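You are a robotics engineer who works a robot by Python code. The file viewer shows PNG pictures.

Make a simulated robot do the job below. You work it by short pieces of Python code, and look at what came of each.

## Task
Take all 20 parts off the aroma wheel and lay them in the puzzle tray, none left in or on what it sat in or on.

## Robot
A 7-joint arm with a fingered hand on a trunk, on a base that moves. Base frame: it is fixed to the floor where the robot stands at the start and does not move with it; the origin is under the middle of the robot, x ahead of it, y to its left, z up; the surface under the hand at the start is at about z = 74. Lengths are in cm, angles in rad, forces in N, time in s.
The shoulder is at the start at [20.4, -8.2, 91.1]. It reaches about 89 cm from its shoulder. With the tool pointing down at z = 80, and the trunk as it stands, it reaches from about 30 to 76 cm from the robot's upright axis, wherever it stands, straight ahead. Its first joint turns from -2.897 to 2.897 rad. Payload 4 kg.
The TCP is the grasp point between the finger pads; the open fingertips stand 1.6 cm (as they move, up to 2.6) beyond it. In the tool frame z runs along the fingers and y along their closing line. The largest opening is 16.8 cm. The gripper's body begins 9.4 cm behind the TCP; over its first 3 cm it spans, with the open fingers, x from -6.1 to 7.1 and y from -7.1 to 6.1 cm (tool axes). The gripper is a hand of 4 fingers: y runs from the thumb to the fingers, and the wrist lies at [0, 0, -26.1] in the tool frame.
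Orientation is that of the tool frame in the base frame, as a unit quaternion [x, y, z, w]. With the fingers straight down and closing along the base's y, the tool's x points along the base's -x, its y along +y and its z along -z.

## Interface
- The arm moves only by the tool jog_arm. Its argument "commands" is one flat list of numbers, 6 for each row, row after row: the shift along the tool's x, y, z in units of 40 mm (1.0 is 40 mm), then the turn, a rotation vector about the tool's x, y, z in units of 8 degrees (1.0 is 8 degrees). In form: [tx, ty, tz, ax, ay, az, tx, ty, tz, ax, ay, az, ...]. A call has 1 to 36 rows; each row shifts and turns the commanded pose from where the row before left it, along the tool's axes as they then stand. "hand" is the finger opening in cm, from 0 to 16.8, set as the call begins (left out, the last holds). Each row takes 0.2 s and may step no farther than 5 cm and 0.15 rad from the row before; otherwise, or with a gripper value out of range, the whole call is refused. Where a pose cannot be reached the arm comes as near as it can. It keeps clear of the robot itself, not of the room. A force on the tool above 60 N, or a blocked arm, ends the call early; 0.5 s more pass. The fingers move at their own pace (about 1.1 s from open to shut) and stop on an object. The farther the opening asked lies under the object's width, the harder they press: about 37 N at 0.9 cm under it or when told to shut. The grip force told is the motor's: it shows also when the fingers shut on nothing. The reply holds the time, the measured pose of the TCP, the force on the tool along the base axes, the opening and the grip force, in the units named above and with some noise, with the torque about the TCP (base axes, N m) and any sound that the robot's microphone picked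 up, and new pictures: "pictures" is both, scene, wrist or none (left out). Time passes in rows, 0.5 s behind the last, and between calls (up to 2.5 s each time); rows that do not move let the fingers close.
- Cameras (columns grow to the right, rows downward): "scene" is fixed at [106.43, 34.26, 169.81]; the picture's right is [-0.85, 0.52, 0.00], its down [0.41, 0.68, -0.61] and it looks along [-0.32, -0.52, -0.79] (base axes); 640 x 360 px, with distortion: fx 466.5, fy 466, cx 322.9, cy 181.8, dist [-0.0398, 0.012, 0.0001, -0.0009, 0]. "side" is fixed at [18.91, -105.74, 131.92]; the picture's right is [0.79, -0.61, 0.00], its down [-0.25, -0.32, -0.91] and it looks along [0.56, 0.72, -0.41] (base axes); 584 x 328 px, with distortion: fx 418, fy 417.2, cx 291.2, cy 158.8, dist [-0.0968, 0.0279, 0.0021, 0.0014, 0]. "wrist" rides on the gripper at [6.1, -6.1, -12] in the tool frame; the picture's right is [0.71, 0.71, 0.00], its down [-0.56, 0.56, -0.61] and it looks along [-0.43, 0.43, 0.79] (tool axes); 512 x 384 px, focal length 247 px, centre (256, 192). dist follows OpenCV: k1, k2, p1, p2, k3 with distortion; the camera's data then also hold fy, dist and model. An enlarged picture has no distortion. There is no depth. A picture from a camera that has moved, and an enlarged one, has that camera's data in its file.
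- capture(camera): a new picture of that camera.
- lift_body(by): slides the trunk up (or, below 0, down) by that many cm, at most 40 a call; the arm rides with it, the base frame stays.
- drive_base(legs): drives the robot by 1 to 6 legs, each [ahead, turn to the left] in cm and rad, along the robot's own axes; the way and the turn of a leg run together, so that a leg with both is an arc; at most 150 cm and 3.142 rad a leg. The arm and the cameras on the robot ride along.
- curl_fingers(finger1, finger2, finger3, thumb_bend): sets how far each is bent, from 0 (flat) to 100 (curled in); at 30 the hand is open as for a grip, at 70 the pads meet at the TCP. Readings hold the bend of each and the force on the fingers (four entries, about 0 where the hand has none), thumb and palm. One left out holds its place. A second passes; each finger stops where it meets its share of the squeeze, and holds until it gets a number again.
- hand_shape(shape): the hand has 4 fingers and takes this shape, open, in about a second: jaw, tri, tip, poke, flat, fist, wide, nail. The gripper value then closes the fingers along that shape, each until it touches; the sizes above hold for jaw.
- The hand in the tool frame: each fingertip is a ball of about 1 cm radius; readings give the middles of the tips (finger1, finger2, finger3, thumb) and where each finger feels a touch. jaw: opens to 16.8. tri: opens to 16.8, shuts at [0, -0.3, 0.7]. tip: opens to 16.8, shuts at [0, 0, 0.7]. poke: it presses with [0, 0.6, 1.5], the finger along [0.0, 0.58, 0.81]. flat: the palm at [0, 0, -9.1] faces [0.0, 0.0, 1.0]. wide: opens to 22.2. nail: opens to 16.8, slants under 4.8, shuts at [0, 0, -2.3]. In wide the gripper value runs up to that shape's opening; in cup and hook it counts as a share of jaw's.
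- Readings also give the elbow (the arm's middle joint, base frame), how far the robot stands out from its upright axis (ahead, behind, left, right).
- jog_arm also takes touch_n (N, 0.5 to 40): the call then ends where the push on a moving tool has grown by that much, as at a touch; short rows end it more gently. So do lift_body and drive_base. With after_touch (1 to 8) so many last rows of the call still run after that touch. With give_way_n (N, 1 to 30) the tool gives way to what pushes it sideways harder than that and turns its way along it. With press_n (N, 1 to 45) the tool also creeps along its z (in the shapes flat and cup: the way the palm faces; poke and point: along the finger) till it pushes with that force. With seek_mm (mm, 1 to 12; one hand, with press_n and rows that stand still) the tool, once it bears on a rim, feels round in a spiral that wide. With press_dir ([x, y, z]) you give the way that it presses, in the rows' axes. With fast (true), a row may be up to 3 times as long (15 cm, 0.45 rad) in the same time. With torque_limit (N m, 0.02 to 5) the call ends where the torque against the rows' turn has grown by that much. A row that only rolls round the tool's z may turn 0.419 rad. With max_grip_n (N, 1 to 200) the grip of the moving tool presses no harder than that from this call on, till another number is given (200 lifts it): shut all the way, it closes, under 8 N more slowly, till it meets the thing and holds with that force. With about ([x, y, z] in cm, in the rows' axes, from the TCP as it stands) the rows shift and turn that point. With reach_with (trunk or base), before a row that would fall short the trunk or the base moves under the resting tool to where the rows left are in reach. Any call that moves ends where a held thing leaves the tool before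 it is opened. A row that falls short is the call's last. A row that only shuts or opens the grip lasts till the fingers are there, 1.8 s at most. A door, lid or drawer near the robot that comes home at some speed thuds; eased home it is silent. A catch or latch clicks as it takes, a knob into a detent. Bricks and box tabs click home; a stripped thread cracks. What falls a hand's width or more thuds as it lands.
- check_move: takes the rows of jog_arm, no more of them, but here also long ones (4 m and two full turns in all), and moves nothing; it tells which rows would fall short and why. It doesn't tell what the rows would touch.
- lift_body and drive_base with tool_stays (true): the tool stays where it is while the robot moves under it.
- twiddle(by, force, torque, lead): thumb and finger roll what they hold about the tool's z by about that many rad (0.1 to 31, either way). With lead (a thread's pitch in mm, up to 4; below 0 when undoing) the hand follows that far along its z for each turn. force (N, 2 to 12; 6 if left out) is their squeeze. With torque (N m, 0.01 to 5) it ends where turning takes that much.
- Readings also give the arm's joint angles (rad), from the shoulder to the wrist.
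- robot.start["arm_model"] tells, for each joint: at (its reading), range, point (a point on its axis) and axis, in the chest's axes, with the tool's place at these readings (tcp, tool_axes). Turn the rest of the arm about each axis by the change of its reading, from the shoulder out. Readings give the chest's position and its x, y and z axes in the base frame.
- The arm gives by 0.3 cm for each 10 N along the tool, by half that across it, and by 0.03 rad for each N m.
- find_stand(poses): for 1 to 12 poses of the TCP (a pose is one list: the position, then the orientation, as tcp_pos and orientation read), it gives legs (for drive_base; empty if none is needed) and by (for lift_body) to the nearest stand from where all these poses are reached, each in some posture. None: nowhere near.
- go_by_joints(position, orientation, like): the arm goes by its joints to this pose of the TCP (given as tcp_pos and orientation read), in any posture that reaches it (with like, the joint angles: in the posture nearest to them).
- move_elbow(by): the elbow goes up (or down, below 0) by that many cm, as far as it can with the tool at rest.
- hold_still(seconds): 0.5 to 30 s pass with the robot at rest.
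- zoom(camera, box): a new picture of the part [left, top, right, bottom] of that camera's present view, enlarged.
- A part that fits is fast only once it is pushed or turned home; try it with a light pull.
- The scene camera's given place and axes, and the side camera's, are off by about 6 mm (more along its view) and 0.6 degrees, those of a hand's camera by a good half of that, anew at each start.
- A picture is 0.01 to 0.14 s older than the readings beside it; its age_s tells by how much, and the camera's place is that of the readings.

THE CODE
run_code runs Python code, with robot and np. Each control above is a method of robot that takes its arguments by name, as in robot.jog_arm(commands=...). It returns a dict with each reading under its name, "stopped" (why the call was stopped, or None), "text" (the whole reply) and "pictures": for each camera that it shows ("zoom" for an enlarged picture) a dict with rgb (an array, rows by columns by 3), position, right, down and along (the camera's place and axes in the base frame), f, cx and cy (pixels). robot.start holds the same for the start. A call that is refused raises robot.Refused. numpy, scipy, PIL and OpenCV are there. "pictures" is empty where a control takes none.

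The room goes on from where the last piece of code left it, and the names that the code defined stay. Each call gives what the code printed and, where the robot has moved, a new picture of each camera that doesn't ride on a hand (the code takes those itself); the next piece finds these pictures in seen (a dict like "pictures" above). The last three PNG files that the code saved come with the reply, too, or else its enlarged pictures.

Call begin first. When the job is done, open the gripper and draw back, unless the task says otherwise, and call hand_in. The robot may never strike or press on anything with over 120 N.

Request:
begin()

```text
The code runs in /workdir/runs/start0.
clock: 0.0
tcp_pos: [45.7, -3.02, 98.26]
orientation: [0.0, 1.0, 0.0, 0.0]
contact_force: [-0.8, 0.5, -0.3]
wrist_torque: [-0.01, 0.02, 0.01]
finger_gap: 16.79
grip_force: 0.0
shape: jaw
bend: [30.0, 30.0, 30.0, 30.0]
finger forces: [0.1, 0.0, 0.1, 0.1, 0.0, 0.0]
fingertips: [[9.31, -0.02, 0.67], [0.01, 9.26, 0.59], [-9.28, 0.03, 0.69], [-0.03, -9.27, 0.72]]
joint angles: [0.518, -0.723, -0.255, 1.986, 0.0, 1.41, -1.367]
elbow: [17.26, -9.07, 125.17]
trunk travel left (down, up): [-47.5, 11.5]
robot x, y, heading: [0.06, -0.26, -0.002]
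stands out: [56.1, 25.5, 26.7, 26.7]
chest position: [0.05, -0.04, 98.97]
chest axes: [[1.0, 0.0, 0.0], [0.0, 1.0, 0.0], [0.0, 0.0, 1.0]]
at 0 s; pictures: scene, side
```

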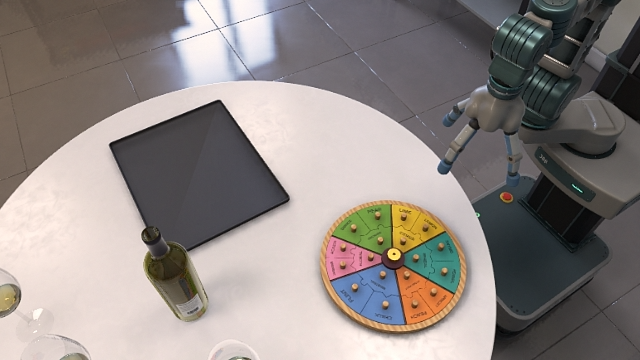

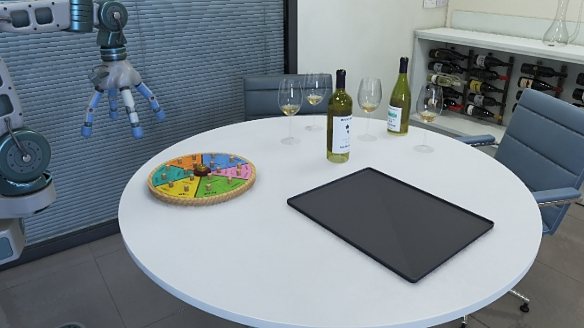

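```python
from PIL import Image
import json
print(robot.start.keys())
print(robot.start['arm_model'])
z=robot.zoom(camera='scene',box=[310,190,480,340])
p=z['pictures']['zoom']
print({k:v for k,v in p.items() if k!='rgb'}, p['rgb'].shape)
Image.fromarray(p['rgb']).save('z1.png')
z2=robot.zoom(camera='side',box=[140,135,265,215])
Image.fromarray(z2['pictures']['zoom']['rgb']).save('z2.png')
w=robot.capture(camera='wrist')
Image.fromarray(w['pictures']['wrist']['rgb']).save('w.png')
print({k:v for k,v in w['pictures']['wrist'].items() if k!='rgb'})
```

```text
dict_keys(['stopped', 'text', 'clock', 'tcp_pos', 'orientation', 'contact_force', 'wrist_torque', 'finger_gap', 'grip_force', 'shape', 'bend', 'finger forces', 'fingertips', 'joint angles', 'elbow', 'trunk travel left (down, up)', 'robot x, y, heading', 'stands out', 'chest position', 'chest axes', 'pictures', 'arm_model'])
{'at': [0.51871, -0.72309, -0.25429, 1.98636, -0.00052, 1.40953, -1.36589], 'range': [[-2.86234, 2.86234], [-2.35619, 2.35619], [-1.46608, 2.05949], [0.03491, 2.56563], [-1.46608, 1.46608], [-2.00713, 2.00713], [-3.00197, 3.00197]], 'point': [[6.0, 0.0, -15.97], [20.42, -8.23, -7.97], [20.42, -8.23, 0.01], [17.36, -8.87, 26.29], [38.37, -4.51, 26.45], [45.61, -3.01, 25.24], [45.61, -3.0, 18.24]], 'axis': [[0.0, 0.0, -1.0], [0.0, 0.0, -1.0], [-0.203, 0.9792, 0.0], [-0.203, 0.9792, 0.0], [-0.1572, -0.0326, -0.987], [-0.2035, 0.9791, 0.0001], [0.0, 0.0001, -1.0]], 'slides': [False, False, False, False, False, False, False], 'tcp': [45.61, -3.0, -0.83], 'tool_axes': [[-1.0, 0.0, 0.0], [0.0, 1.0, 0.0001], [0.0, 0.0001, -1.0]]}
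{'position': array([106.43,  34.26, 169.81]), 'right': array([-0.8537,  0.5208,  0.    ]), 'down': array([ 0.4129,  0.6769, -0.6094]), 'along': array([-0.3173, -0.5202, -0.7929]), 'f': 1102.4, 'cx': 147.7, 'cy': -19.4, 'age_s': 0.052} (358, 640, 3)
{'position': array([ 39.43,  -9.26, 110.25]), 'right': array([-7.078e-01,  7.064e-01, -4.000e-04]), 'down': array([0.557 , 0.5585, 0.6146]), 'along': array([ 0.4343,  0.4349, -0.7888]), 'f': 247.4, 'cx': 256.0, 'cy': 192.0, 'age_s': 0.049}
at 0 s; pictures: z1.png, z2.png, w.png
```

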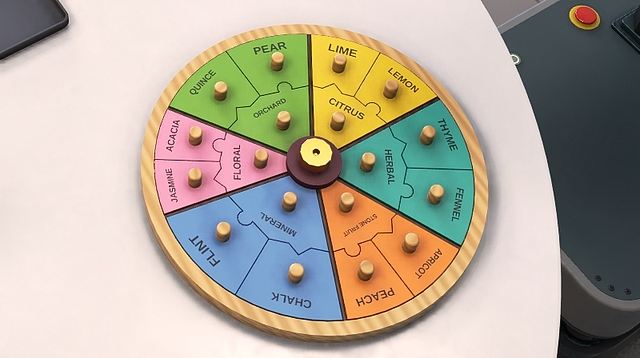

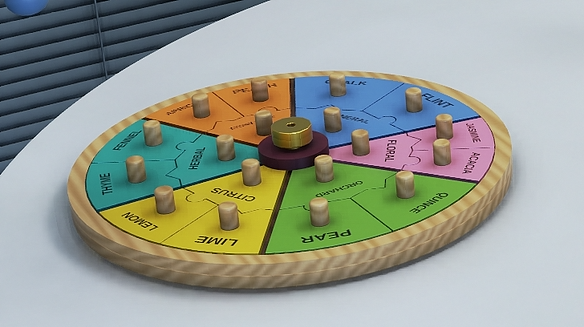

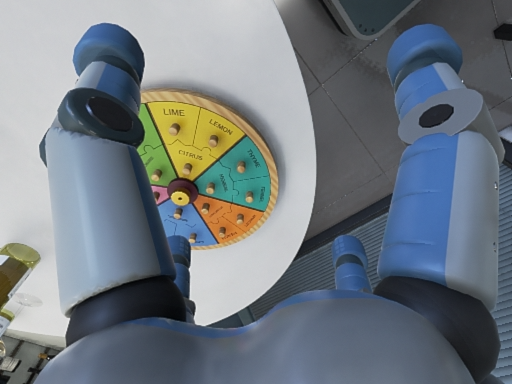

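```python
def save(p,name,scale=1):
    im=Image.fromarray(p['rgb'])
    if scale!=1: im=im.resize((int(im.width*scale),int(im.height*scale)),Image.LANCZOS)
    im.save(name)
zs1=robot.zoom(camera='scene',box=[365,235,425,280])['pictures']['zoom']; save(zs1,'z1.png',1.5)
zs2=robot.zoom(camera='side',box=[175,150,230,185])['pictures']['zoom']; save(zs2,'z2.png',1.5)
zs3=robot.zoom(camera='wrist',box=[140,150,230,230])['pictures']['zoom']; save(zs3,'z3.png',1.5)
for q in (zs1,zs2,zs3): print({k:v for k,v in q.items() if k!='rgb'}, q['rgb'].shape)
for k,q in robot.start['pictures'].items(): print(k,{k:v for k,v in q.items() if k!='rgb'}, q['rgb'].shape)
```

```text
{'position': array([106.43,  34.26, 169.81]), 'right': array([-0.8537,  0.5208,  0.    ]), 'down': array([ 0.4129,  0.6769, -0.6094]), 'along': array([-0.3173, -0.5202, -0.7929]), 'f': 3679.3, 'cx': -250.9, 'cy': -420.3, 'age_s': 0.052} (358, 640, 3)
{'position': array([  18.91, -105.74,  131.92]), 'right': array([ 0.7889, -0.6145,  0.    ]), 'down': array([-0.2528, -0.3245, -0.9115]), 'along': array([ 0.5601,  0.7191, -0.4114]), 'f': 3873.3, 'cx': 1119.2, 'cy': 82.9, 'age_s': 0.032} (327, 584, 3)
{'position': array([ 39.43,  -9.26, 110.25]), 'right': array([-7.078e-01,  7.064e-01, -4.000e-04]), 'down': array([0.557 , 0.5585, 0.6146]), 'along': array([ 0.4343,  0.4349, -0.7888]), 'f': 1187.3, 'cx': 596.8, 'cy': 201.6, 'age_s': 0.049} (384, 512, 3)
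scene {'position': array([106.43,  34.26, 169.81]), 'right': array([-0.8537,  0.5208,  0.    ]), 'down': array([ 0.4129,  0.6769, -0.6094]), 'along': array([-0.3173, -0.5202, -0.7929]), 'f': 466.5, 'cx': 322.9, 'cy': 181.8, 'fy': 466.0, 'dist': array([-0.0398,  0.012 ,  0.0001, -0.0009,  0.    ]), 'model': 'radial', 'age_s': 0.052} (360, 640, 3)
wrist {'position': array([ 39.43,  -9.26, 110.25]), 'right': array([-7.078e-01,  7.064e-01, -4.000e-04]), 'down': array([0.557 , 0.5585, 0.6146]), 'along': array([ 0.4343,  0.4349, -0.7888]), 'f': 247.4, 'cx': 256.0, 'cy': 192.0, 'age_s': 0.049} (384, 512, 3)
side {'position': array([  18.91, -105.74,  131.92]), 'right': array([ 0.7889, -0.6145,  0.    ]), 'down': array([-0.2528, -0.3245, -0.9115]), 'along': array([ 0.5601,  0.7191, -0.4114]), 'f': 418.0, 'cx': 291.2, 'cy': 158.8, 'fy': 417.2, 'dist': array([-0.0968,  0.0279,  0.0021,  0.0014,  0.    ]), 'model': 'radial', 'age_s': 0.032} (328, 584, 3)
at 0 s; pictures: z1.png, z2.png, z3.png
```

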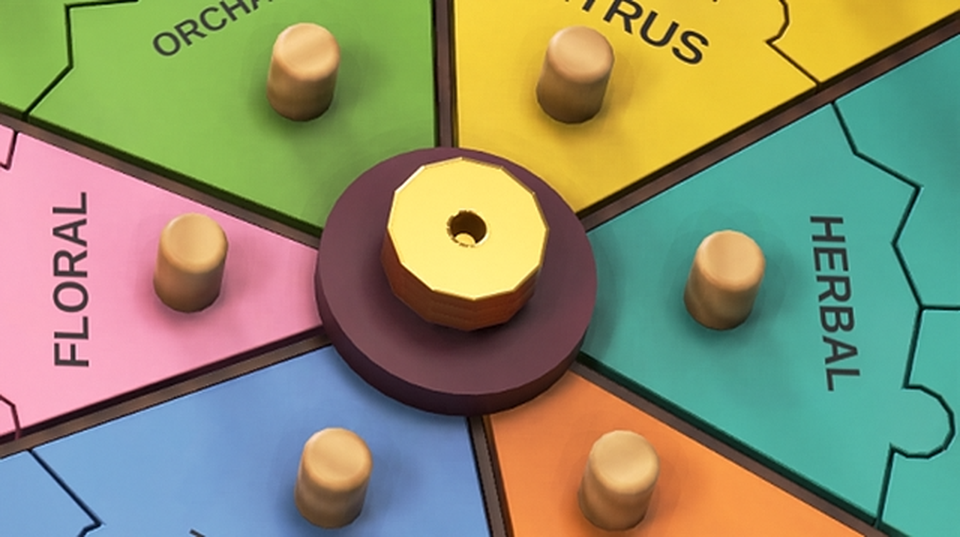

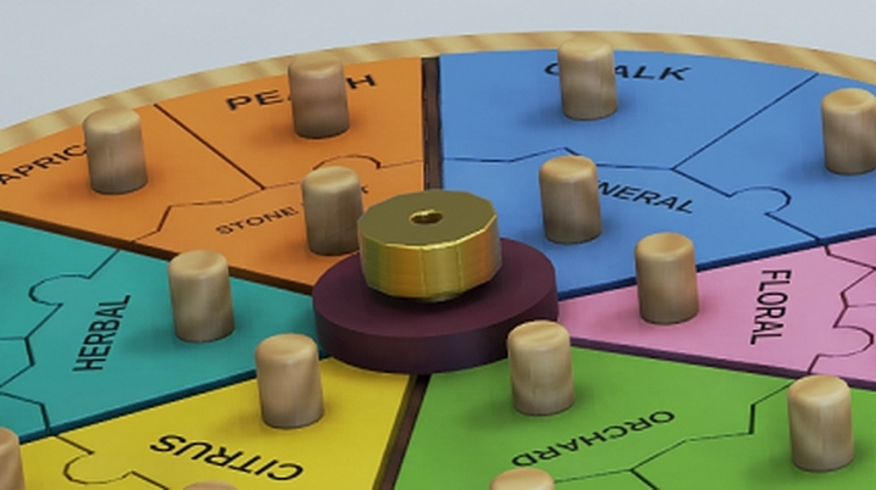

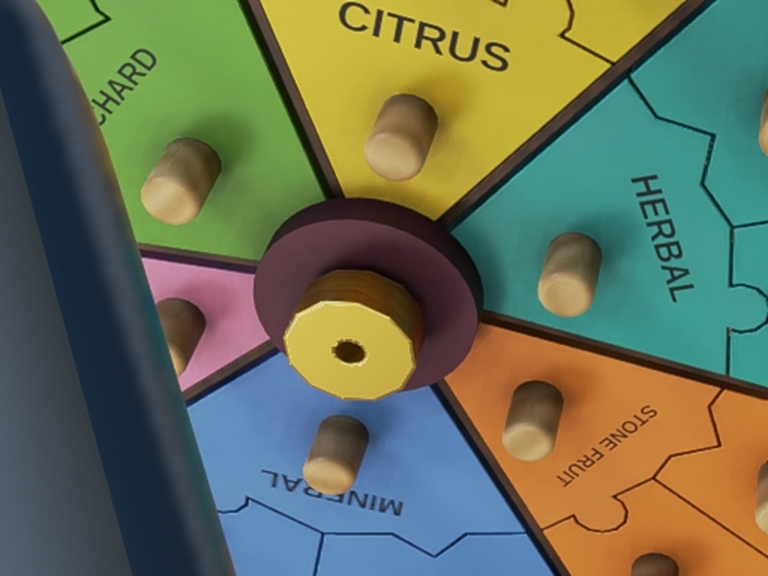

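```python
import cv2
from scipy.spatial.transform import Rotation as Rot
def ray(p,u,v):
    if 'dist' in p:
        K=np.array([[p['f'],0,p['cx']],[0,p.get('fy',p['f']),p['cy']],[0,0,1.]])
        x,y=cv2.undistortPoints(np.array([[[u,v]]],float),K,np.array(p['dist']))[0,0]
    else:
        x=(u-p['cx'])/p['f']; y=(v-p['cy'])/p['f']
    d=np.array(p['along'])+x*np.array(p['right'])+y*np.array(p['down'])
    return np.array(p['position'],float),d/np.linalg.norm(d)
def proj(p,X):
    X=np.atleast_2d(np.array(X,float))-np.array(p['position'])
    c=np.stack([X@np.array(p['right']),X@np.array(p['down']),X@np.array(p['along'])],1)
    if 'dist' in p:
        K=np.array([[p['f'],0,p['cx']],[0,p.get('fy',p['f']),p['cy']],[0,0,1.]])
        return cv2.projectPoints(c,np.zeros(3),np.zeros(3),K,np.array(p['dist']))[0][:,0]
    return np.stack([p['cx']+p['f']*c[:,0]/c[:,2],p['cy']+p['f']*c[:,1]/c[:,2]],1)
def tri(rays):
    A=np.zeros((3,3));b=np.zeros(3)
    for o,d in rays:
        M=np.eye(3)-np.outer(d,d);A+=M;b+=M@o
    X=np.linalg.solve(A,b)
    return X,[round(float(np.linalg.norm(np.cross(X-o,d))),2) for o,d in rays]
def onz(p,u,v,z):
    o,d=ray(p,u,v); return o+d*(z-o[2])/d[2]
np.set_printoptions(precision=2,suppress=True,linewidth=160)
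s=1.5
print('nut',tri([ray(zs1,466/s,228/s),ray(zs2,427/s,217/s),ray(zs3,349/s,351/s)]))
print('citrus top',tri([ray(zs1,581/s,52/s),ray(zs2,287/s,346/s),ray(zs3,393/s,155/s)]))
print('herbal top',tri([ray(zs1,730/s,257/s),ray(zs2,198/s,263/s),ray(zs3,566/s,291/s)]))
print('hook pt',tri([ray(zs1,817/s,84/s),ray(zs2,30/s,441/s),ray(zs3,612/s,63/s)]))
sc=robot.start['pictures']['scene']; sd=robot.start['pictures']['side']
for a,b in [((220,100),(412,280)),((108,144),(494,223)),((290,198),(287,200))]:
    print(tri([ray(sc,*a),ray(sd,*b)]))
print(onz(sd,366,167,75.5))
print('bottle',onz(sc,190,305,74),onz(sd,338,158,74))
zt=robot.zoom(camera='scene',box=[90,85,310,265])['pictures']['zoom']; save(zt,'z1.png',1.5)
zt2=robot.zoom(camera='side',box=[275,150,505,290])['pictures']['zoom']; save(zt2,'z2.png',1.5)
```

```text
nut (array([67.02,  0.06, 78.65]), [0.24, 0.15, 0.36])
citrus top (array([62.5 , -2.18, 77.79]), [0.23, 0.23, 0.4])
herbal top (array([62.79,  2.79, 77.76]), [0.24, 0.24, 0.43])
hook pt (array([58.02,  0.17, 76.14]), [0.37, 0.11, 0.28])
(array([ 78.61, -69.08,  75.64]), [0.3, 0.3])
(array([111.93, -68.88,  75.67]), [0.32, 0.32])
(array([ 78.3 , -27.61,  75.41]), [0.02, 0.02])
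[110.46 -26.56  75.5 ]
bottle [110.12 -14.85  74.  ] [110.67 -13.71  74.  ]
at 0 s; pictures: z1.png, z2.png
```

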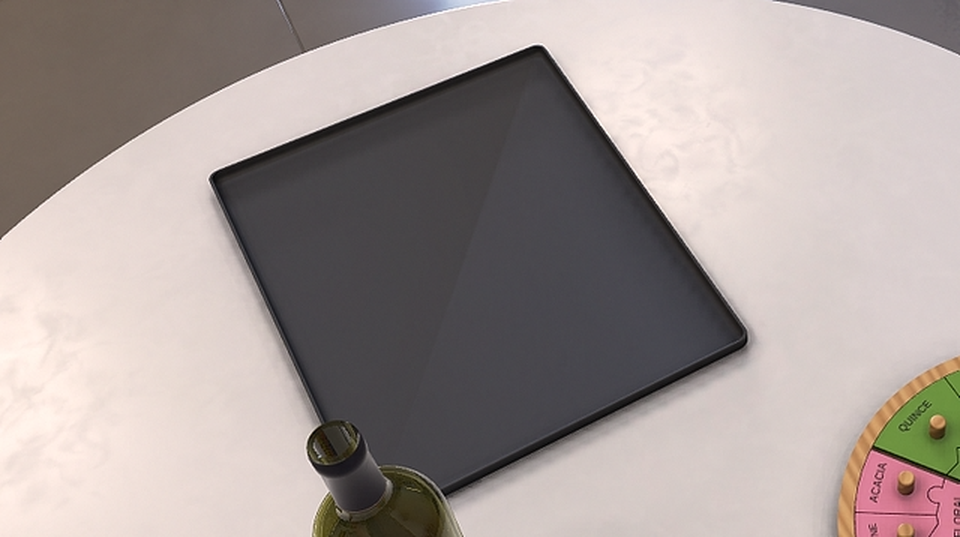

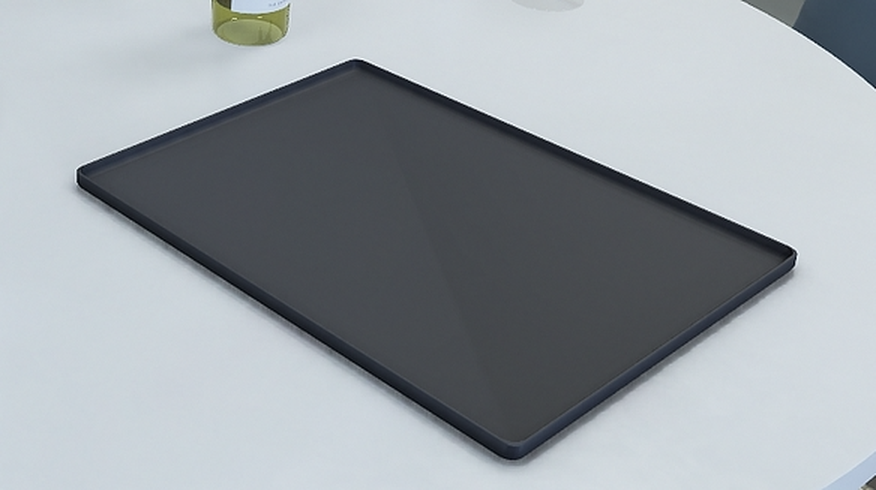

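```python
pts=[onz(sc,u,v,74) for u,v in [(0,209),(50,156),(100,123),(160,97),(245,81),(320,88),(400,124),(450,170),(485,235),(496,300),(492,355)]]
pts+=[onz(sd,u,v,74) for u,v in [(119,205),(140,168),(200,134),(300,115),(490,158),(530,192)]]
pts=np.array(pts)
A=np.c_[2*pts[:,0],2*pts[:,1],np.ones(len(pts))]; b=(pts[:,:2]**2).sum(1)
c=np.linalg.lstsq(A,b,rcond=None)[0]; Rt=np.sqrt(c[2]+c[0]**2+c[1]**2); print(c[:2],Rt,np.hypot(pts[:,0]-c[0],pts[:,1]-c[1]))
a=robot.zoom(camera='scene',box=[420,0,640,360])['pictures']['zoom']; save(a,'z1.png',2)
a=robot.zoom(camera='side',box=[0,0,200,328])['pictures']['zoom']; save(a,'z2.png',2)
save(sd,'z3.png',2)
def downq(yaw):
    # tool pointing down; yaw=0: tool y along base +y
    return Rot.from_euler('z',yaw)*Rot.from_quat([0,1,0,0])
P=[[55,0,78],[79,0,78],[67,12,78],[67,-12,78],[82,-31,77],[82,-65,77],[102,-31,77],[102,-65,77]]
r=robot.find_stand(poses=[p+list(downq(0).as_quat()) for p in P]); print(r['text'])
```

```text
[ 97.44 -22.05] 60.49218609777612 [60.81 60.84 60.27 60.09 60.6  60.88 60.54 60.66 60.66 60.59 60.77 60.22 60.16 59.59 61.34 59.99 60.34]
legs: [[0.0, -0.675], [48.02, 0.0], [0.0, 0.675]]
by: 10.0
at 0 s; pictures: scene, side, z1.png, z2.png, z3.png
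```

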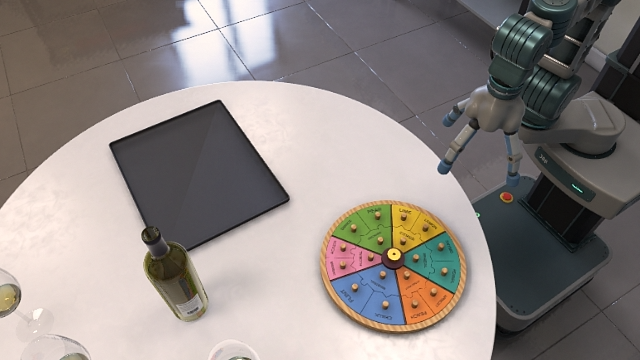

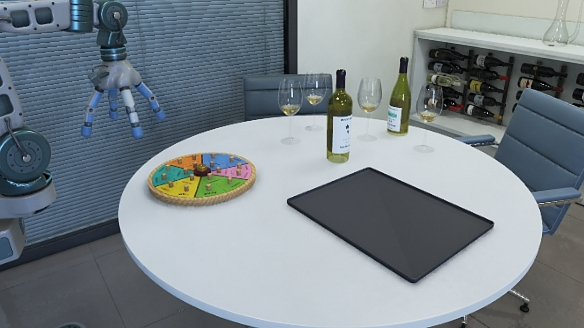

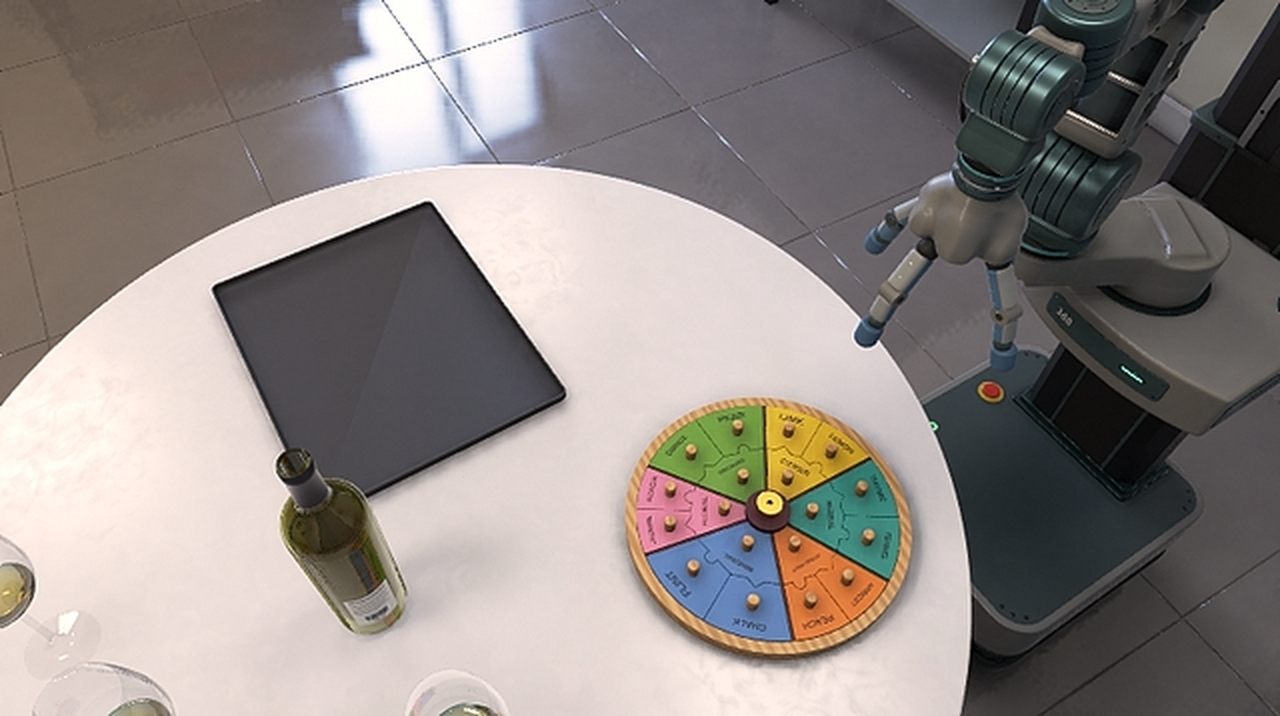

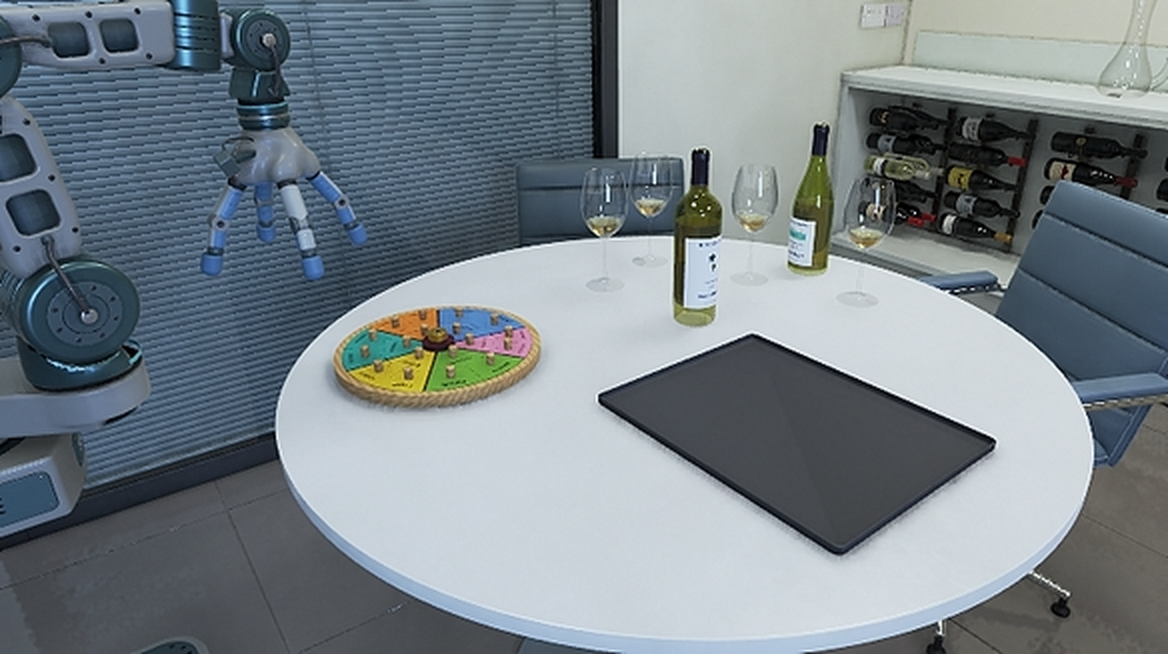

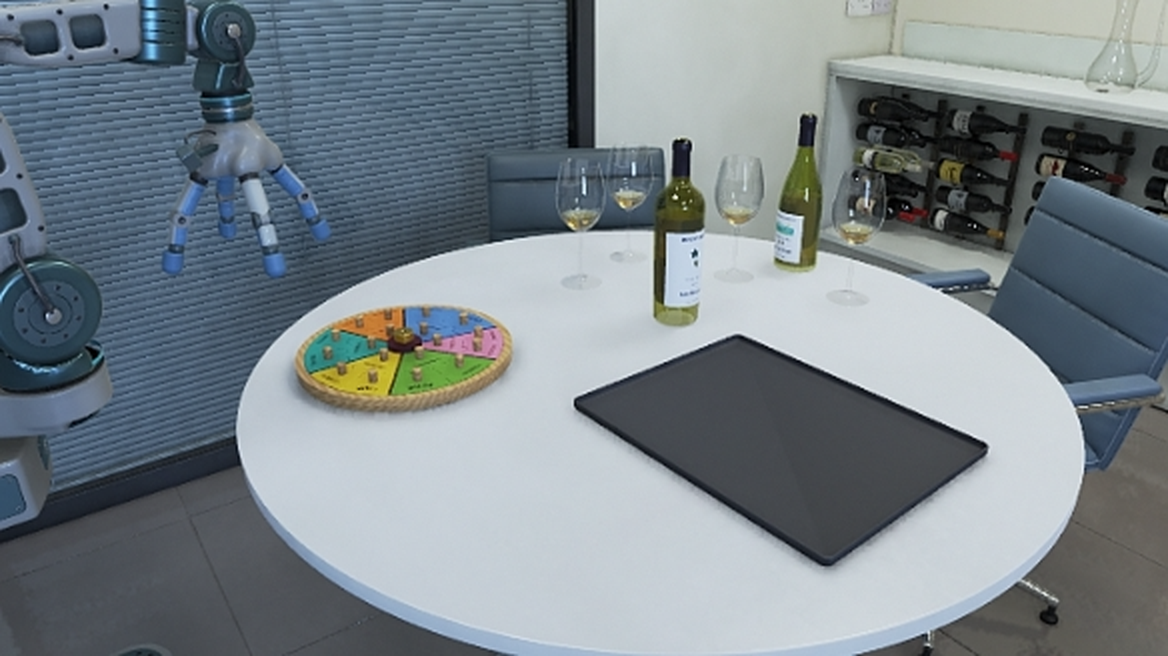

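```python
import time
for uv in [(385,0),(455,0),(490,25),(500,50),(600,60),(430,100),(300,70)]:
    print(uv,onz(sc,*uv,0))
print('pedestal',onz(sd,268,326,0),onz(sd,268,326,2))
r=robot.lift_body(by=11.4); print(r['text'])
a=robot.zoom(camera='scene',box=[420,0,640,360])['pictures']['zoom']; save(a,'z1.png',2)
b=robot.zoom(camera='side',box=[0,0,200,328])['pictures']['zoom']; save(b,'z2.png',2)
```

```text
(385, 0) [ -75.82 -185.47    0.  ]
(455, 0) [-115.97 -161.63    0.  ]
(490, 25) [-115.8  -128.57    0.  ]
(500, 50) [-102.76 -106.7     0.  ]
(600, 60) [-147.3   -69.46    0.  ]
(430, 100) [-38.94 -94.4    0.  ]
(300, 70) [   8.01 -151.9     0.  ]
pedestal [88.6  -0.74  0.  ] [87.54 -2.33  2.  ]
clock: 2.0
tcp_pos: [45.66, -3.05, 109.61]
orientation: [0.0, 1.0, 0.0, 0.0]
contact_force: [0.3, -0.1, -0.2]
wrist_torque: [0.04, -0.02, -0.02]
finger_gap: 16.79
grip_force: 0.1
shape: jaw
bend: [30.0, 30.0, 30.0, 30.0]
finger forces: [0.0, 0.0, 0.1, 0.0, 0.0, 0.0]
fingertips: [[9.31, -0.02, 0.67], [0.01, 9.26, 0.59], [-9.28, 0.03, 0.69], [-0.03, -9.27, 0.72]]
joint angles: [0.518, -0.723, -0.255, 1.986, 0.0, 1.408, -1.367]
elbow: [17.32, -9.18, 137.11]
trunk travel left (down, up): [-58.9, 0.1]
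robot x, y, heading: [0.06, -0.26, -0.002]
stands out: [56.1, 25.5, 26.7, 26.7]
chest position: [0.03, 0.15, 110.49]
chest axes: [[1.0, 0.0, 0.0], [0.0, 1.0, 0.0], [0.0, 0.0, 1.0]]
at 2 s; pictures: scene, side, z1.png, z2.png
```

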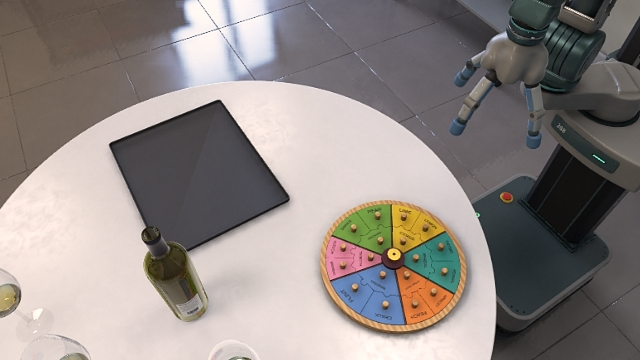

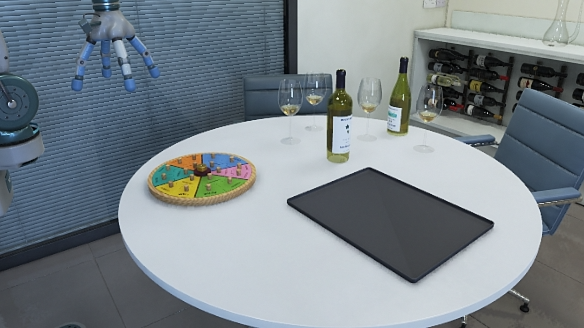

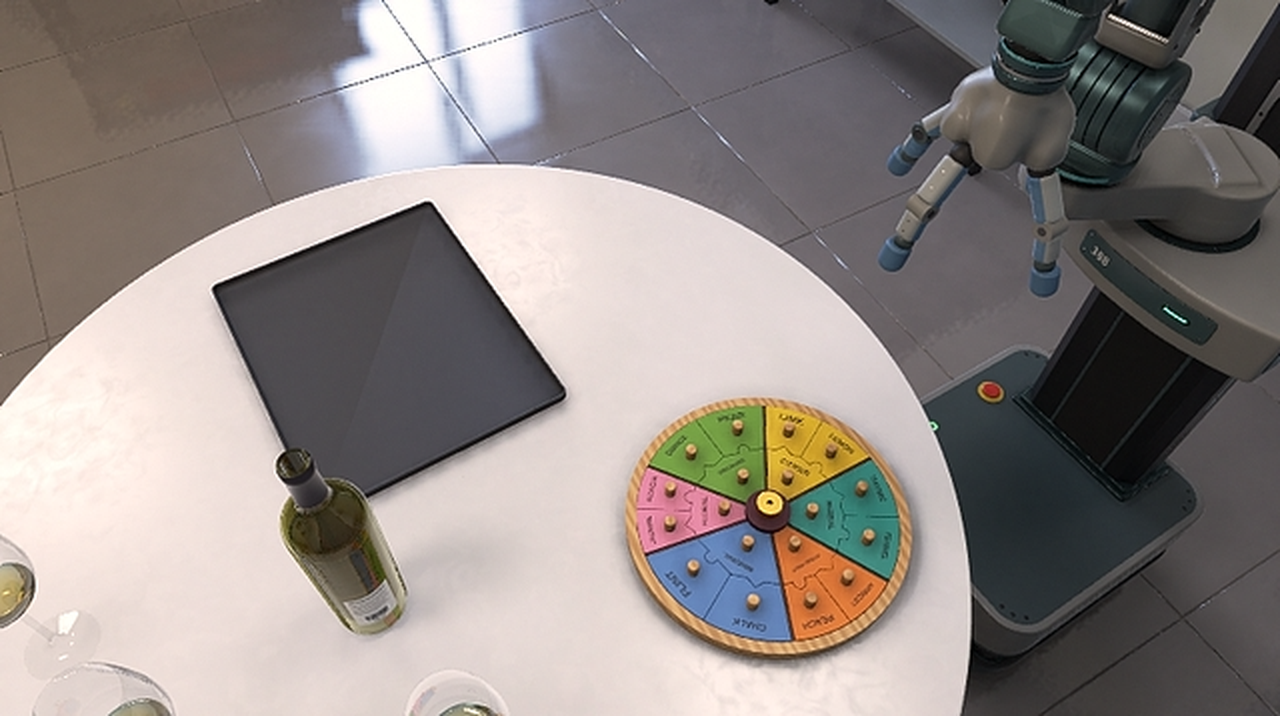

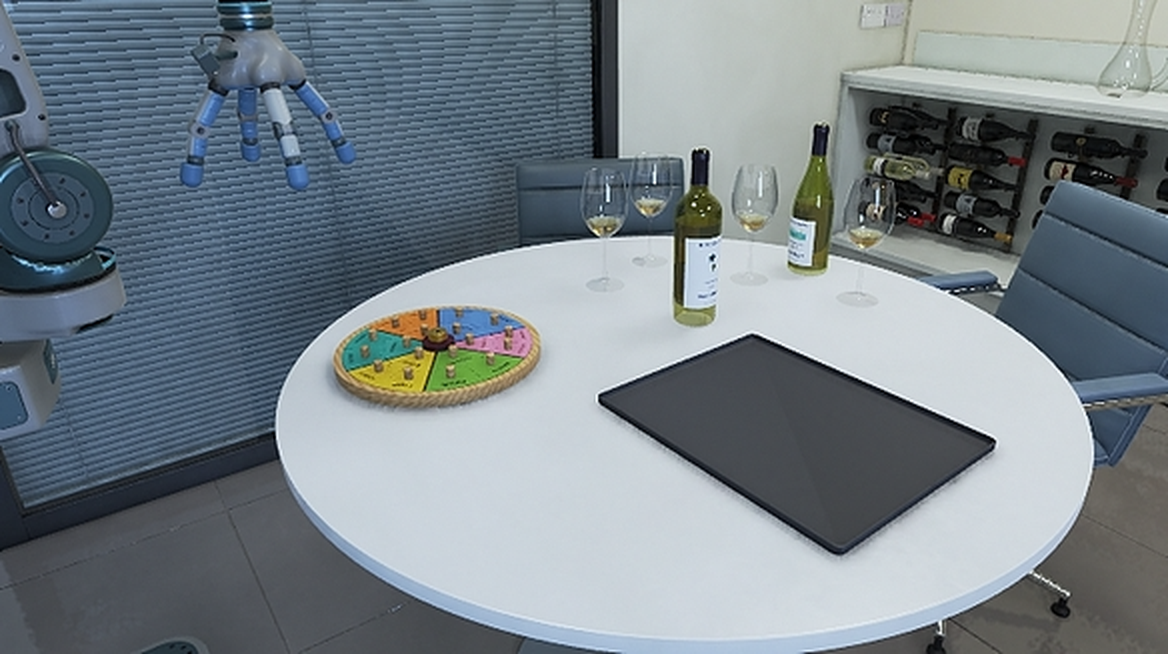

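```python
def two(p,uv0,uv1,dz=11.45):
    o0,d0=ray(p,*uv0);o1,d1=ray(p,*uv1)
    return tri([(o0+[0,0,dz],d0),(o1,d1)])
print('led',two(a,(1131/2,375/2),(1175/2,315/2)))
print('plat bottom corner',two(a,(1200/2,434/2),(1250/2,380/2)))
print('side plat bottom',two(b,(55/2,515/2),(20/2,434/2)))
for y in (-14,-16,-18):
    o,d=ray(b,20/2,434/2); print(o+d*(y-o[1])/d[1])
for z in (25,30,35):print(onz(a,1120/2,498/2,z),onz(a,1020/2,400/2,z),onz(a,1010/2,625/2,z),onz(a,1200/2,500/2,z))
for s_ in ['tip','tri','jaw']:
    r=robot.hand_shape(shape=s_); print(s_,r['bend'],r['fingertips'],r['finger_gap'])
    save(robot.capture(camera='wrist')['pictures']['wrist'],s_+'.png')
```

```text
led (array([18.49,  9.13, 91.05]), [0.01, 0.01])
plat bottom corner (array([13.37, 18.42, 85.74]), [0.03, 0.03])
side plat bottom (array([13.34, -6.94, 84.25]), [0.25, 0.25])
[ 13.51 -14.    87.64]
[ 13.62 -16.    88.6 ]
[ 13.74 -18.    89.57]
[-10.7   11.66  25.  ] [-11.36 -13.24  25.  ] [23.68 18.37 25.  ] [-22.67  19.44  25.  ]
[-6.65 12.44 30.  ] [ -7.29 -11.6   30.  ] [26.54 18.91 30.  ] [-18.22  19.95  30.  ]
[-2.61 13.22 35.  ] [-3.23 -9.96 35.  ] [29.4  19.46 35.  ] [-13.76  20.47  35.  ]
tip [7.0, 30.0, 7.0, 30.0] [[12.15, -0.08, -1.02], [0.01, 9.26, 0.59], [-12.05, 0.04, -0.96], [-0.03, -9.27, 0.72]] 16.79
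tri [29.0, 30.0, 29.0, 30.0] [[9.45, -0.04, 0.61], [0.01, 9.26, 0.59], [-9.38, -0.02, 0.73], [-0.03, -9.27, 0.72]] 16.78
jaw [30.0, 30.0, 30.0, 30.0] [[9.35, 0.02, 0.74], [0.01, 9.26, 0.59], [-9.34, 0.02, 0.77], [-0.03, -9.27, 0.72]] 16.76
at 5 s; pictures: scene, side, tip.png, tri.png, jaw.png
```

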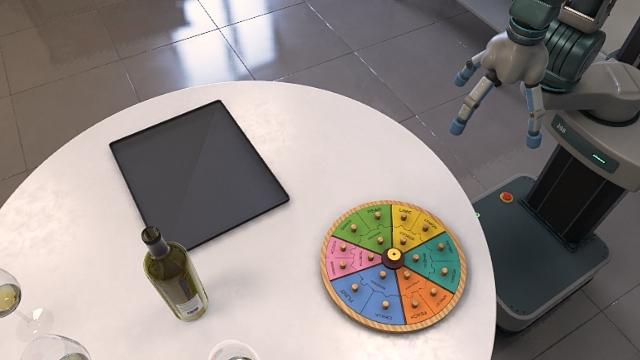

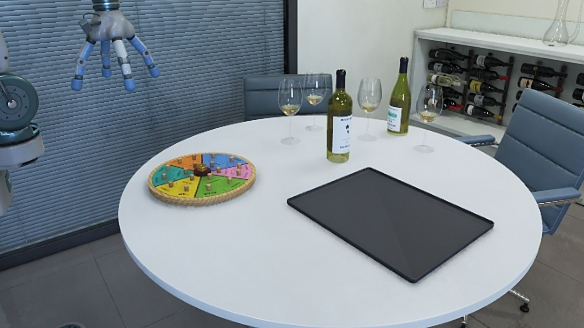

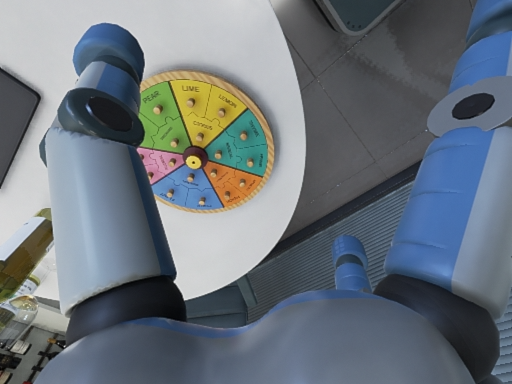

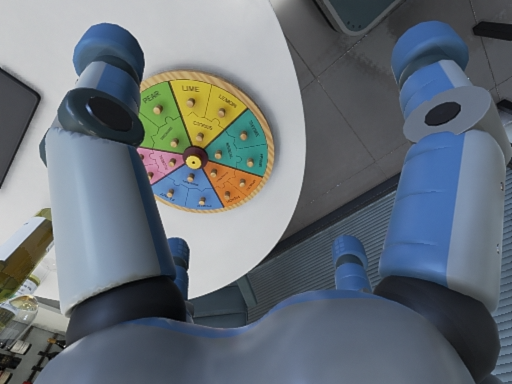

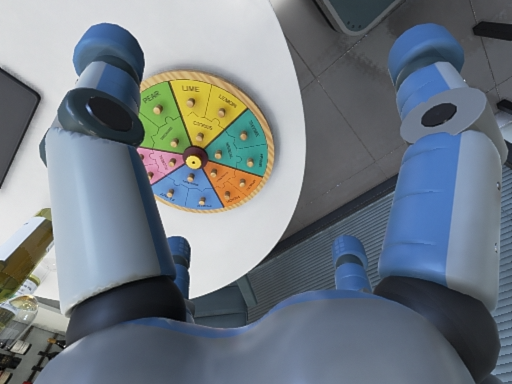

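```python
S={'r':r}
def upd(r):
    S['r']=r; return r
def pose():
    r=S['r']; return np.array(r['tcp_pos'],float),Rot.from_quat(r['orientation'])
def yaw_of(R):
    y=R.apply([0,1,0]); return float(np.arctan2(-y[0],y[1]))
def brief(r,tag=''):
    R=Rot.from_quat(r['orientation'])
    print(tag,'t',r['clock'],'p',r['tcp_pos'],'yaw %.3f'%yaw_of(R),'tilt',np.round(R.apply([0,0,1])[:2],3).tolist(),'F',r['contact_force'],'gap',r['finger_gap'],'grip',r['grip_force'],'stop',r['stopped'])
    for l in r['text'].split('\n'):
        if any(k in l.lower() for k in ('sound','heard','short','click','thud','left the','slip')): print('   >>',l)
def rows_to(p0,R0,p1,R1,step=4.0,astep=0.12,nmin=1):
    rv=(R0.inv()*R1).as_rotvec()
    n=int(max(nmin,np.ceil(np.linalg.norm(p1-p0)/step),np.ceil(np.linalg.norm(rv)/astep)))
    rows=[];R=R0
    for i in range(n):
        d=R.inv().apply((p1-p0)/n)
        rows.append(list(d/4.0)+list(rv/n/np.radians(8)))
        R=R*Rot.from_rotvec(rv/n)
    return rows
def flat(rows): return [float(x) for r_ in rows for x in r_]
def jog(rows,**kw):
    kw.setdefault('pictures','none')
    return upd(robot.jog_arm(commands=flat(rows),**kw))
def goto(p,yaw=None,R=None,step=4.0,astep=0.12,still=0,**kw):
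    p0,R0=pose()
    R1=R if R is not None else (downq(yaw) if yaw is not None else downq(yaw_of(R0)))
    rows=rows_to(p0,R0,np.array(p,float),R1,step,astep)+[[0]*6]*still
    while len(rows)>36:
        r=jog(rows[:36],**kw); rows=rows[36:]
        if r['stopped']: return r
    return jog(rows,**kw)
r=goto([42,12,109.6],0); brief(r); print(r['text'])
r=upd(robot.drive_base(legs=[[0,-1.177],[57.9,0],[0,1.60]])); print(r['text'])
```

```text
t 5.9 p [42.33, 12.42, 109.93] yaw -0.002 tilt [-0.0, -0.002] F [-0.1, -0.4, -1.2] gap 16.76 grip 0.1 stop None
clock: 5.9
tcp_pos: [42.33, 12.42, 109.93]
orientation: [0.001, 1.0, -0.001, 0.0]
contact_force: [-0.1, -0.4, -1.2]
wrist_torque: [0.02, -0.03, 0.01]
finger_gap: 16.76
grip_force: 0.1
shape: jaw
bend: [30.0, 30.0, 30.0, 30.0]
finger forces: [0.0, 0.0, 0.0, 0.0, 0.2, 0.0]
fingertips: [[9.35, 0.02, 0.74], [0.01, 9.26, 0.59], [-9.34, 0.02, 0.77], [-0.03, -9.27, 0.72]]
joint angles: [0.164, -0.822, -0.281, 2.002, 0.024, 1.422, -0.935]
elbow: [19.27, -5.11, 136.67]
joints allow a turn about the tool's z of: [4.363, -2.094]
trunk travel left (down, up): [-58.9, 0.1]
robot x, y, heading: [0.06, -0.26, -0.002]
stands out: [52.9, 25.5, 26.7, 26.7]
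chest position: [0.03, 0.13, 110.49]
chest axes: [[1.0, 0.0001, 0.0], [-0.0001, 1.0, 0.0002], [0.0, -0.0002, 1.0]]
clock: 15.8
tcp_pos: [57.19, -26.32, 109.87]
orientation: [-0.196, 0.981, 0.0, 0.001]
contact_force: [-0.9, 0.0, 0.4]
wrist_torque: [0.01, -0.02, 0.02]
finger_gap: 16.76
grip_force: 0.1
shape: jaw
bend: [30.0, 30.0, 30.0, 30.0]
finger forces: [0.0, 0.0, 0.0, 0.0, 0.0, 0.0]
fingertips: [[9.35, 0.02, 0.74], [0.01, 9.26, 0.59], [-9.34, 0.02, 0.77], [-0.03, -9.27, 0.72]]
joint angles: [0.168, -0.815, -0.279, 2.0, 0.003, 1.421, -0.927]
elbow: [42.6, -51.05, 136.65]
trunk travel left (down, up): [-58.9, 0.1]
robot x, y, heading: [23.04, -53.94, 0.398]
stands out: [52.9, 26.2, 26.7, 26.7]
chest position: [22.88, -54.12, 110.47]
chest axes: [[0.9223, 0.3865, 0.0], [-0.3865, 0.9223, -0.0001], [0.0, 0.0001, 1.0]]
at 16 s; pictures: scene, side
```

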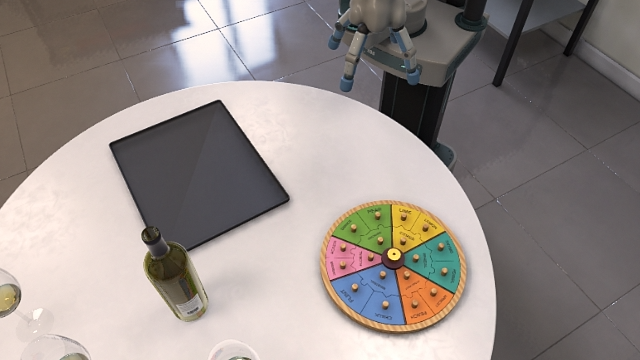

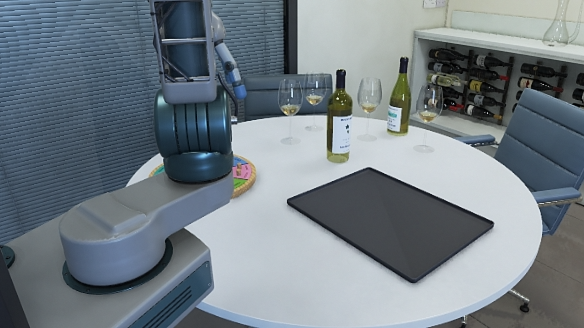

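```python
r=upd(robot.drive_base(legs=[[12,0]])); print(r['text'])
def check(p,yaw):
    p0,R0=pose()
    rows=rows_to(p0,R0,np.array(p,float),downq(yaw),step=10,astep=0.3)
    return robot.check_move(commands=flat(rows))
for p in [[77,6,78],[72,10,78],[60,-8,78],[82,-31,77],[82,-65,77],[102,-31,77],[102,-65,77],[106,-48,77]]:
    print(p,check(p,0.4)['text'].replace('\n',' | '))
```

```text
clock: 17.2
tcp_pos: [67.92, -21.66, 109.79]
orientation: [-0.199, 0.98, -0.001, 0.0]
contact_force: [1.2, -0.5, 0.0]
wrist_torque: [-0.03, 0.0, -0.01]
finger_gap: 16.76
grip_force: 0.0
shape: jaw
bend: [30.0, 30.0, 30.0, 30.0]
finger forces: [0.1, 0.0, 0.0, 0.0, 0.0, 0.0]
fingertips: [[9.35, 0.02, 0.74], [0.01, 9.26, 0.59], [-9.34, 0.02, 0.77], [-0.03, -9.27, 0.72]]
joint angles: [0.168, -0.813, -0.279, 2.0, -0.002, 1.421, -0.923]
elbow: [53.63, -46.55, 136.74]
trunk travel left (down, up): [-58.9, 0.1]
robot x, y, heading: [33.57, -49.59, 0.405]
stands out: [52.9, 26.0, 26.7, 26.7]
chest position: [33.67, -49.47, 110.45]
chest axes: [[0.9205, 0.3908, -0.0006], [-0.3908, 0.9205, -0.0001], [0.0005, 0.0003, 1.0]]
[77, 6, 78] every row is in reach | fingertips at the last pose, as now bent (base frame): [[68.3, 2.4, 77.4], [73.3, 14.6, 77.4], [85.5, 9.7, 77.4], [80.5, -2.5, 77.4]]
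[72, 10, 78] every row is in reach | fingertips at the last pose, as now bent (base frame): [[63.3, 6.4, 77.4], [68.3, 18.6, 77.5], [80.4, 13.7, 77.4], [75.5, 1.5, 77.4]]
[60, -8, 78] every row is in reach | fingertips at the last pose, as now bent (base frame): [[51.3, -11.6, 77.4], [56.3, 0.6, 77.4], [68.5, -4.3, 77.4], [63.5, -16.5, 77.4]]
[82, -31, 77] every row is in reach | fingertips at the last pose, as now bent (base frame): [[73.3, -34.6, 76.4], [78.3, -22.4, 76.4], [90.5, -27.3, 76.4], [85.5, -39.5, 76.3]]
[82, -65, 77] every row is in reach | fingertips at the last pose, as now bent (base frame): [[73.4, -68.5, 76.3], [78.3, -56.4, 76.3], [90.5, -61.3, 76.3], [85.6, -73.5, 76.3]]
[102, -31, 77] every row is in reach | fingertips at the last pose, as now bent (base frame): [[93.3, -34.5, 76.4], [98.3, -22.4, 76.4], [110.5, -27.3, 76.4], [105.5, -39.5, 76.3]]
[102, -65, 77] every row is in reach | fingertips at the last pose, as now bent (base frame): [[93.4, -68.5, 76.3], [98.3, -56.3, 76.3], [110.5, -61.3, 76.3], [105.5, -73.5, 76.2]]
[106, -48, 77] every row is in reach | fingertips at the last pose, as now bent (base frame): [[97.4, -51.5, 76.3], [102.3, -39.3, 76.3], [114.5, -44.3, 76.3], [109.5, -56.5, 76.3]]
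at 17 s; pictures: scene, side
```

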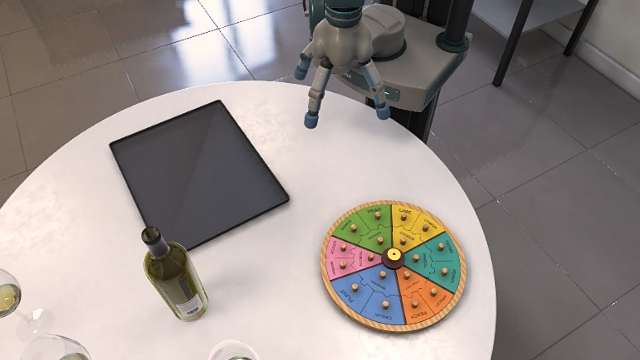

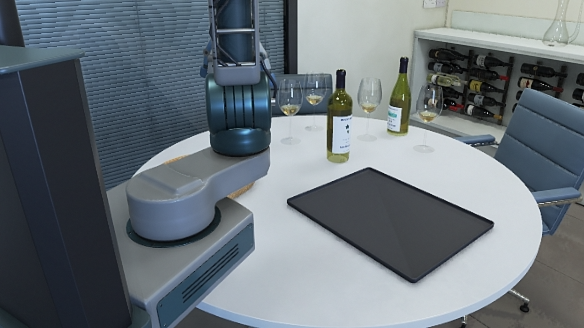

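```python
print('glass',onz(sd,290,141,74),onz(sd,313,128,74))
def still(n=2,**kw): return jog([[0]*6]*n,**kw)
def settle(p,yaw,tol=0.08,it=3,**kw):
    for i in range(it):
        r=goto(p,yaw,**kw)
        if r['stopped']: return r
        e=np.array(r['tcp_pos'])-np.array(p)
        if np.linalg.norm(e)<tol: break
    return r
def shot(box=None):
    if box is None:
        r=robot.capture(camera='wrist'); p=r['pictures']['wrist']
    else:
        r=robot.zoom(camera='wrist',box=[float(x) for x in box]); p=r['pictures']['zoom']
    p=dict(p); p['reading']={k:v for k,v in r.items() if k not in('pictures','text')}
    return p
r=goto([67,0,100],0.9); brief(r)
r=goto([67,0,87],0.9); brief(r)
r=goto([67,0,87],0.9); brief(r)
r=still(); brief(r)
r=still(); brief(r); print(r['text'])
p=shot(); print(p['reading'],{k:v for k,v in p.items() if k not in('rgb','reading')}); save(p,'w.png',2)
p=shot([130,20,380,210]); save(p,'w2.png',2)
```

```text
glass [107.33   8.5   74.  ] [123.29  13.97  74.  ]
 t 18.9 p [66.81, 0.02, 100.34] yaw 0.902 tilt [0.002, -0.004] F [-0.7, 0.2, 0.6] gap 16.76 grip 0.1 stop None
 t 20.2 p [67.19, 0.35, 86.84] yaw 0.900 tilt [-0.004, 0.003] F [-0.5, -0.5, -0.1] gap 16.76 grip 0.1 stop None
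 t 20.9 p [67.03, -0.13, 86.98] yaw 0.898 tilt [-0.003, 0.01] F [-0.1, 0.1, 0.0] gap 16.76 grip 0.0 stop None
 t 21.4 p [67.06, -0.03, 86.89] yaw 0.900 tilt [-0.003, 0.007] F [0.0, 0.2, 0.8] gap 16.76 grip 0.0 stop None
 t 21.9 p [67.06, -0.04, 86.89] yaw 0.900 tilt [-0.003, 0.007] F [-0.4, 0.2, 0.5] gap 16.76 grip 0.2 stop None
clock: 21.9
tcp_pos: [67.06, -0.04, 86.89]
orientation: [-0.435, 0.9, 0.004, 0.0]
contact_force: [-0.4, 0.2, 0.5]
mean force: [0.12, 0.07, -0.21]
wrist_torque: [-0.01, 0.02, 0.02]
finger_gap: 16.76
grip_force: 0.2
shape: jaw
bend: [30.0, 30.0, 30.0, 30.0]
finger forces: [0.0, 0.0, 0.0, 0.0, 0.1, 0.0]
fingertips: [[9.35, 0.02, 0.74], [0.01, 9.26, 0.59], [-9.34, 0.02, 0.77], [-0.03, -9.27, 0.72]]
joint angles: [-0.096, -0.745, 0.606, 1.716, -0.007, 0.815, -1.223]
elbow: [59.52, -22.38, 130.0]
joints allow a turn about the tool's z of: [4.363, -1.745]
trunk travel left (down, up): [-58.9, 0.1]
robot x, y, heading: [33.55, -49.6, 0.405]
stands out: [59.7, 26.0, 42.3, 26.7]
chest position: [33.66, -49.61, 110.43]
chest axes: [[0.9206, 0.3905, 0.0], [-0.3905, 0.9206, -0.0001], [0.0, 0.0001, 1.0]]
{'stopped': None, 'taken': ''} {'position': array([67.89, -8.8 , 99.02]), 'right': array([-0.99, -0.11,  0.  ]), 'down': array([-0.09,  0.78,  0.62]), 'along': array([-0.07,  0.62, -0.79]), 'f': 247.4, 'cx': 256.0, 'cy': 192.0, 'age_s': 0.043}
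at 22 s; pictures: scene, side, w.png, w2.png
```

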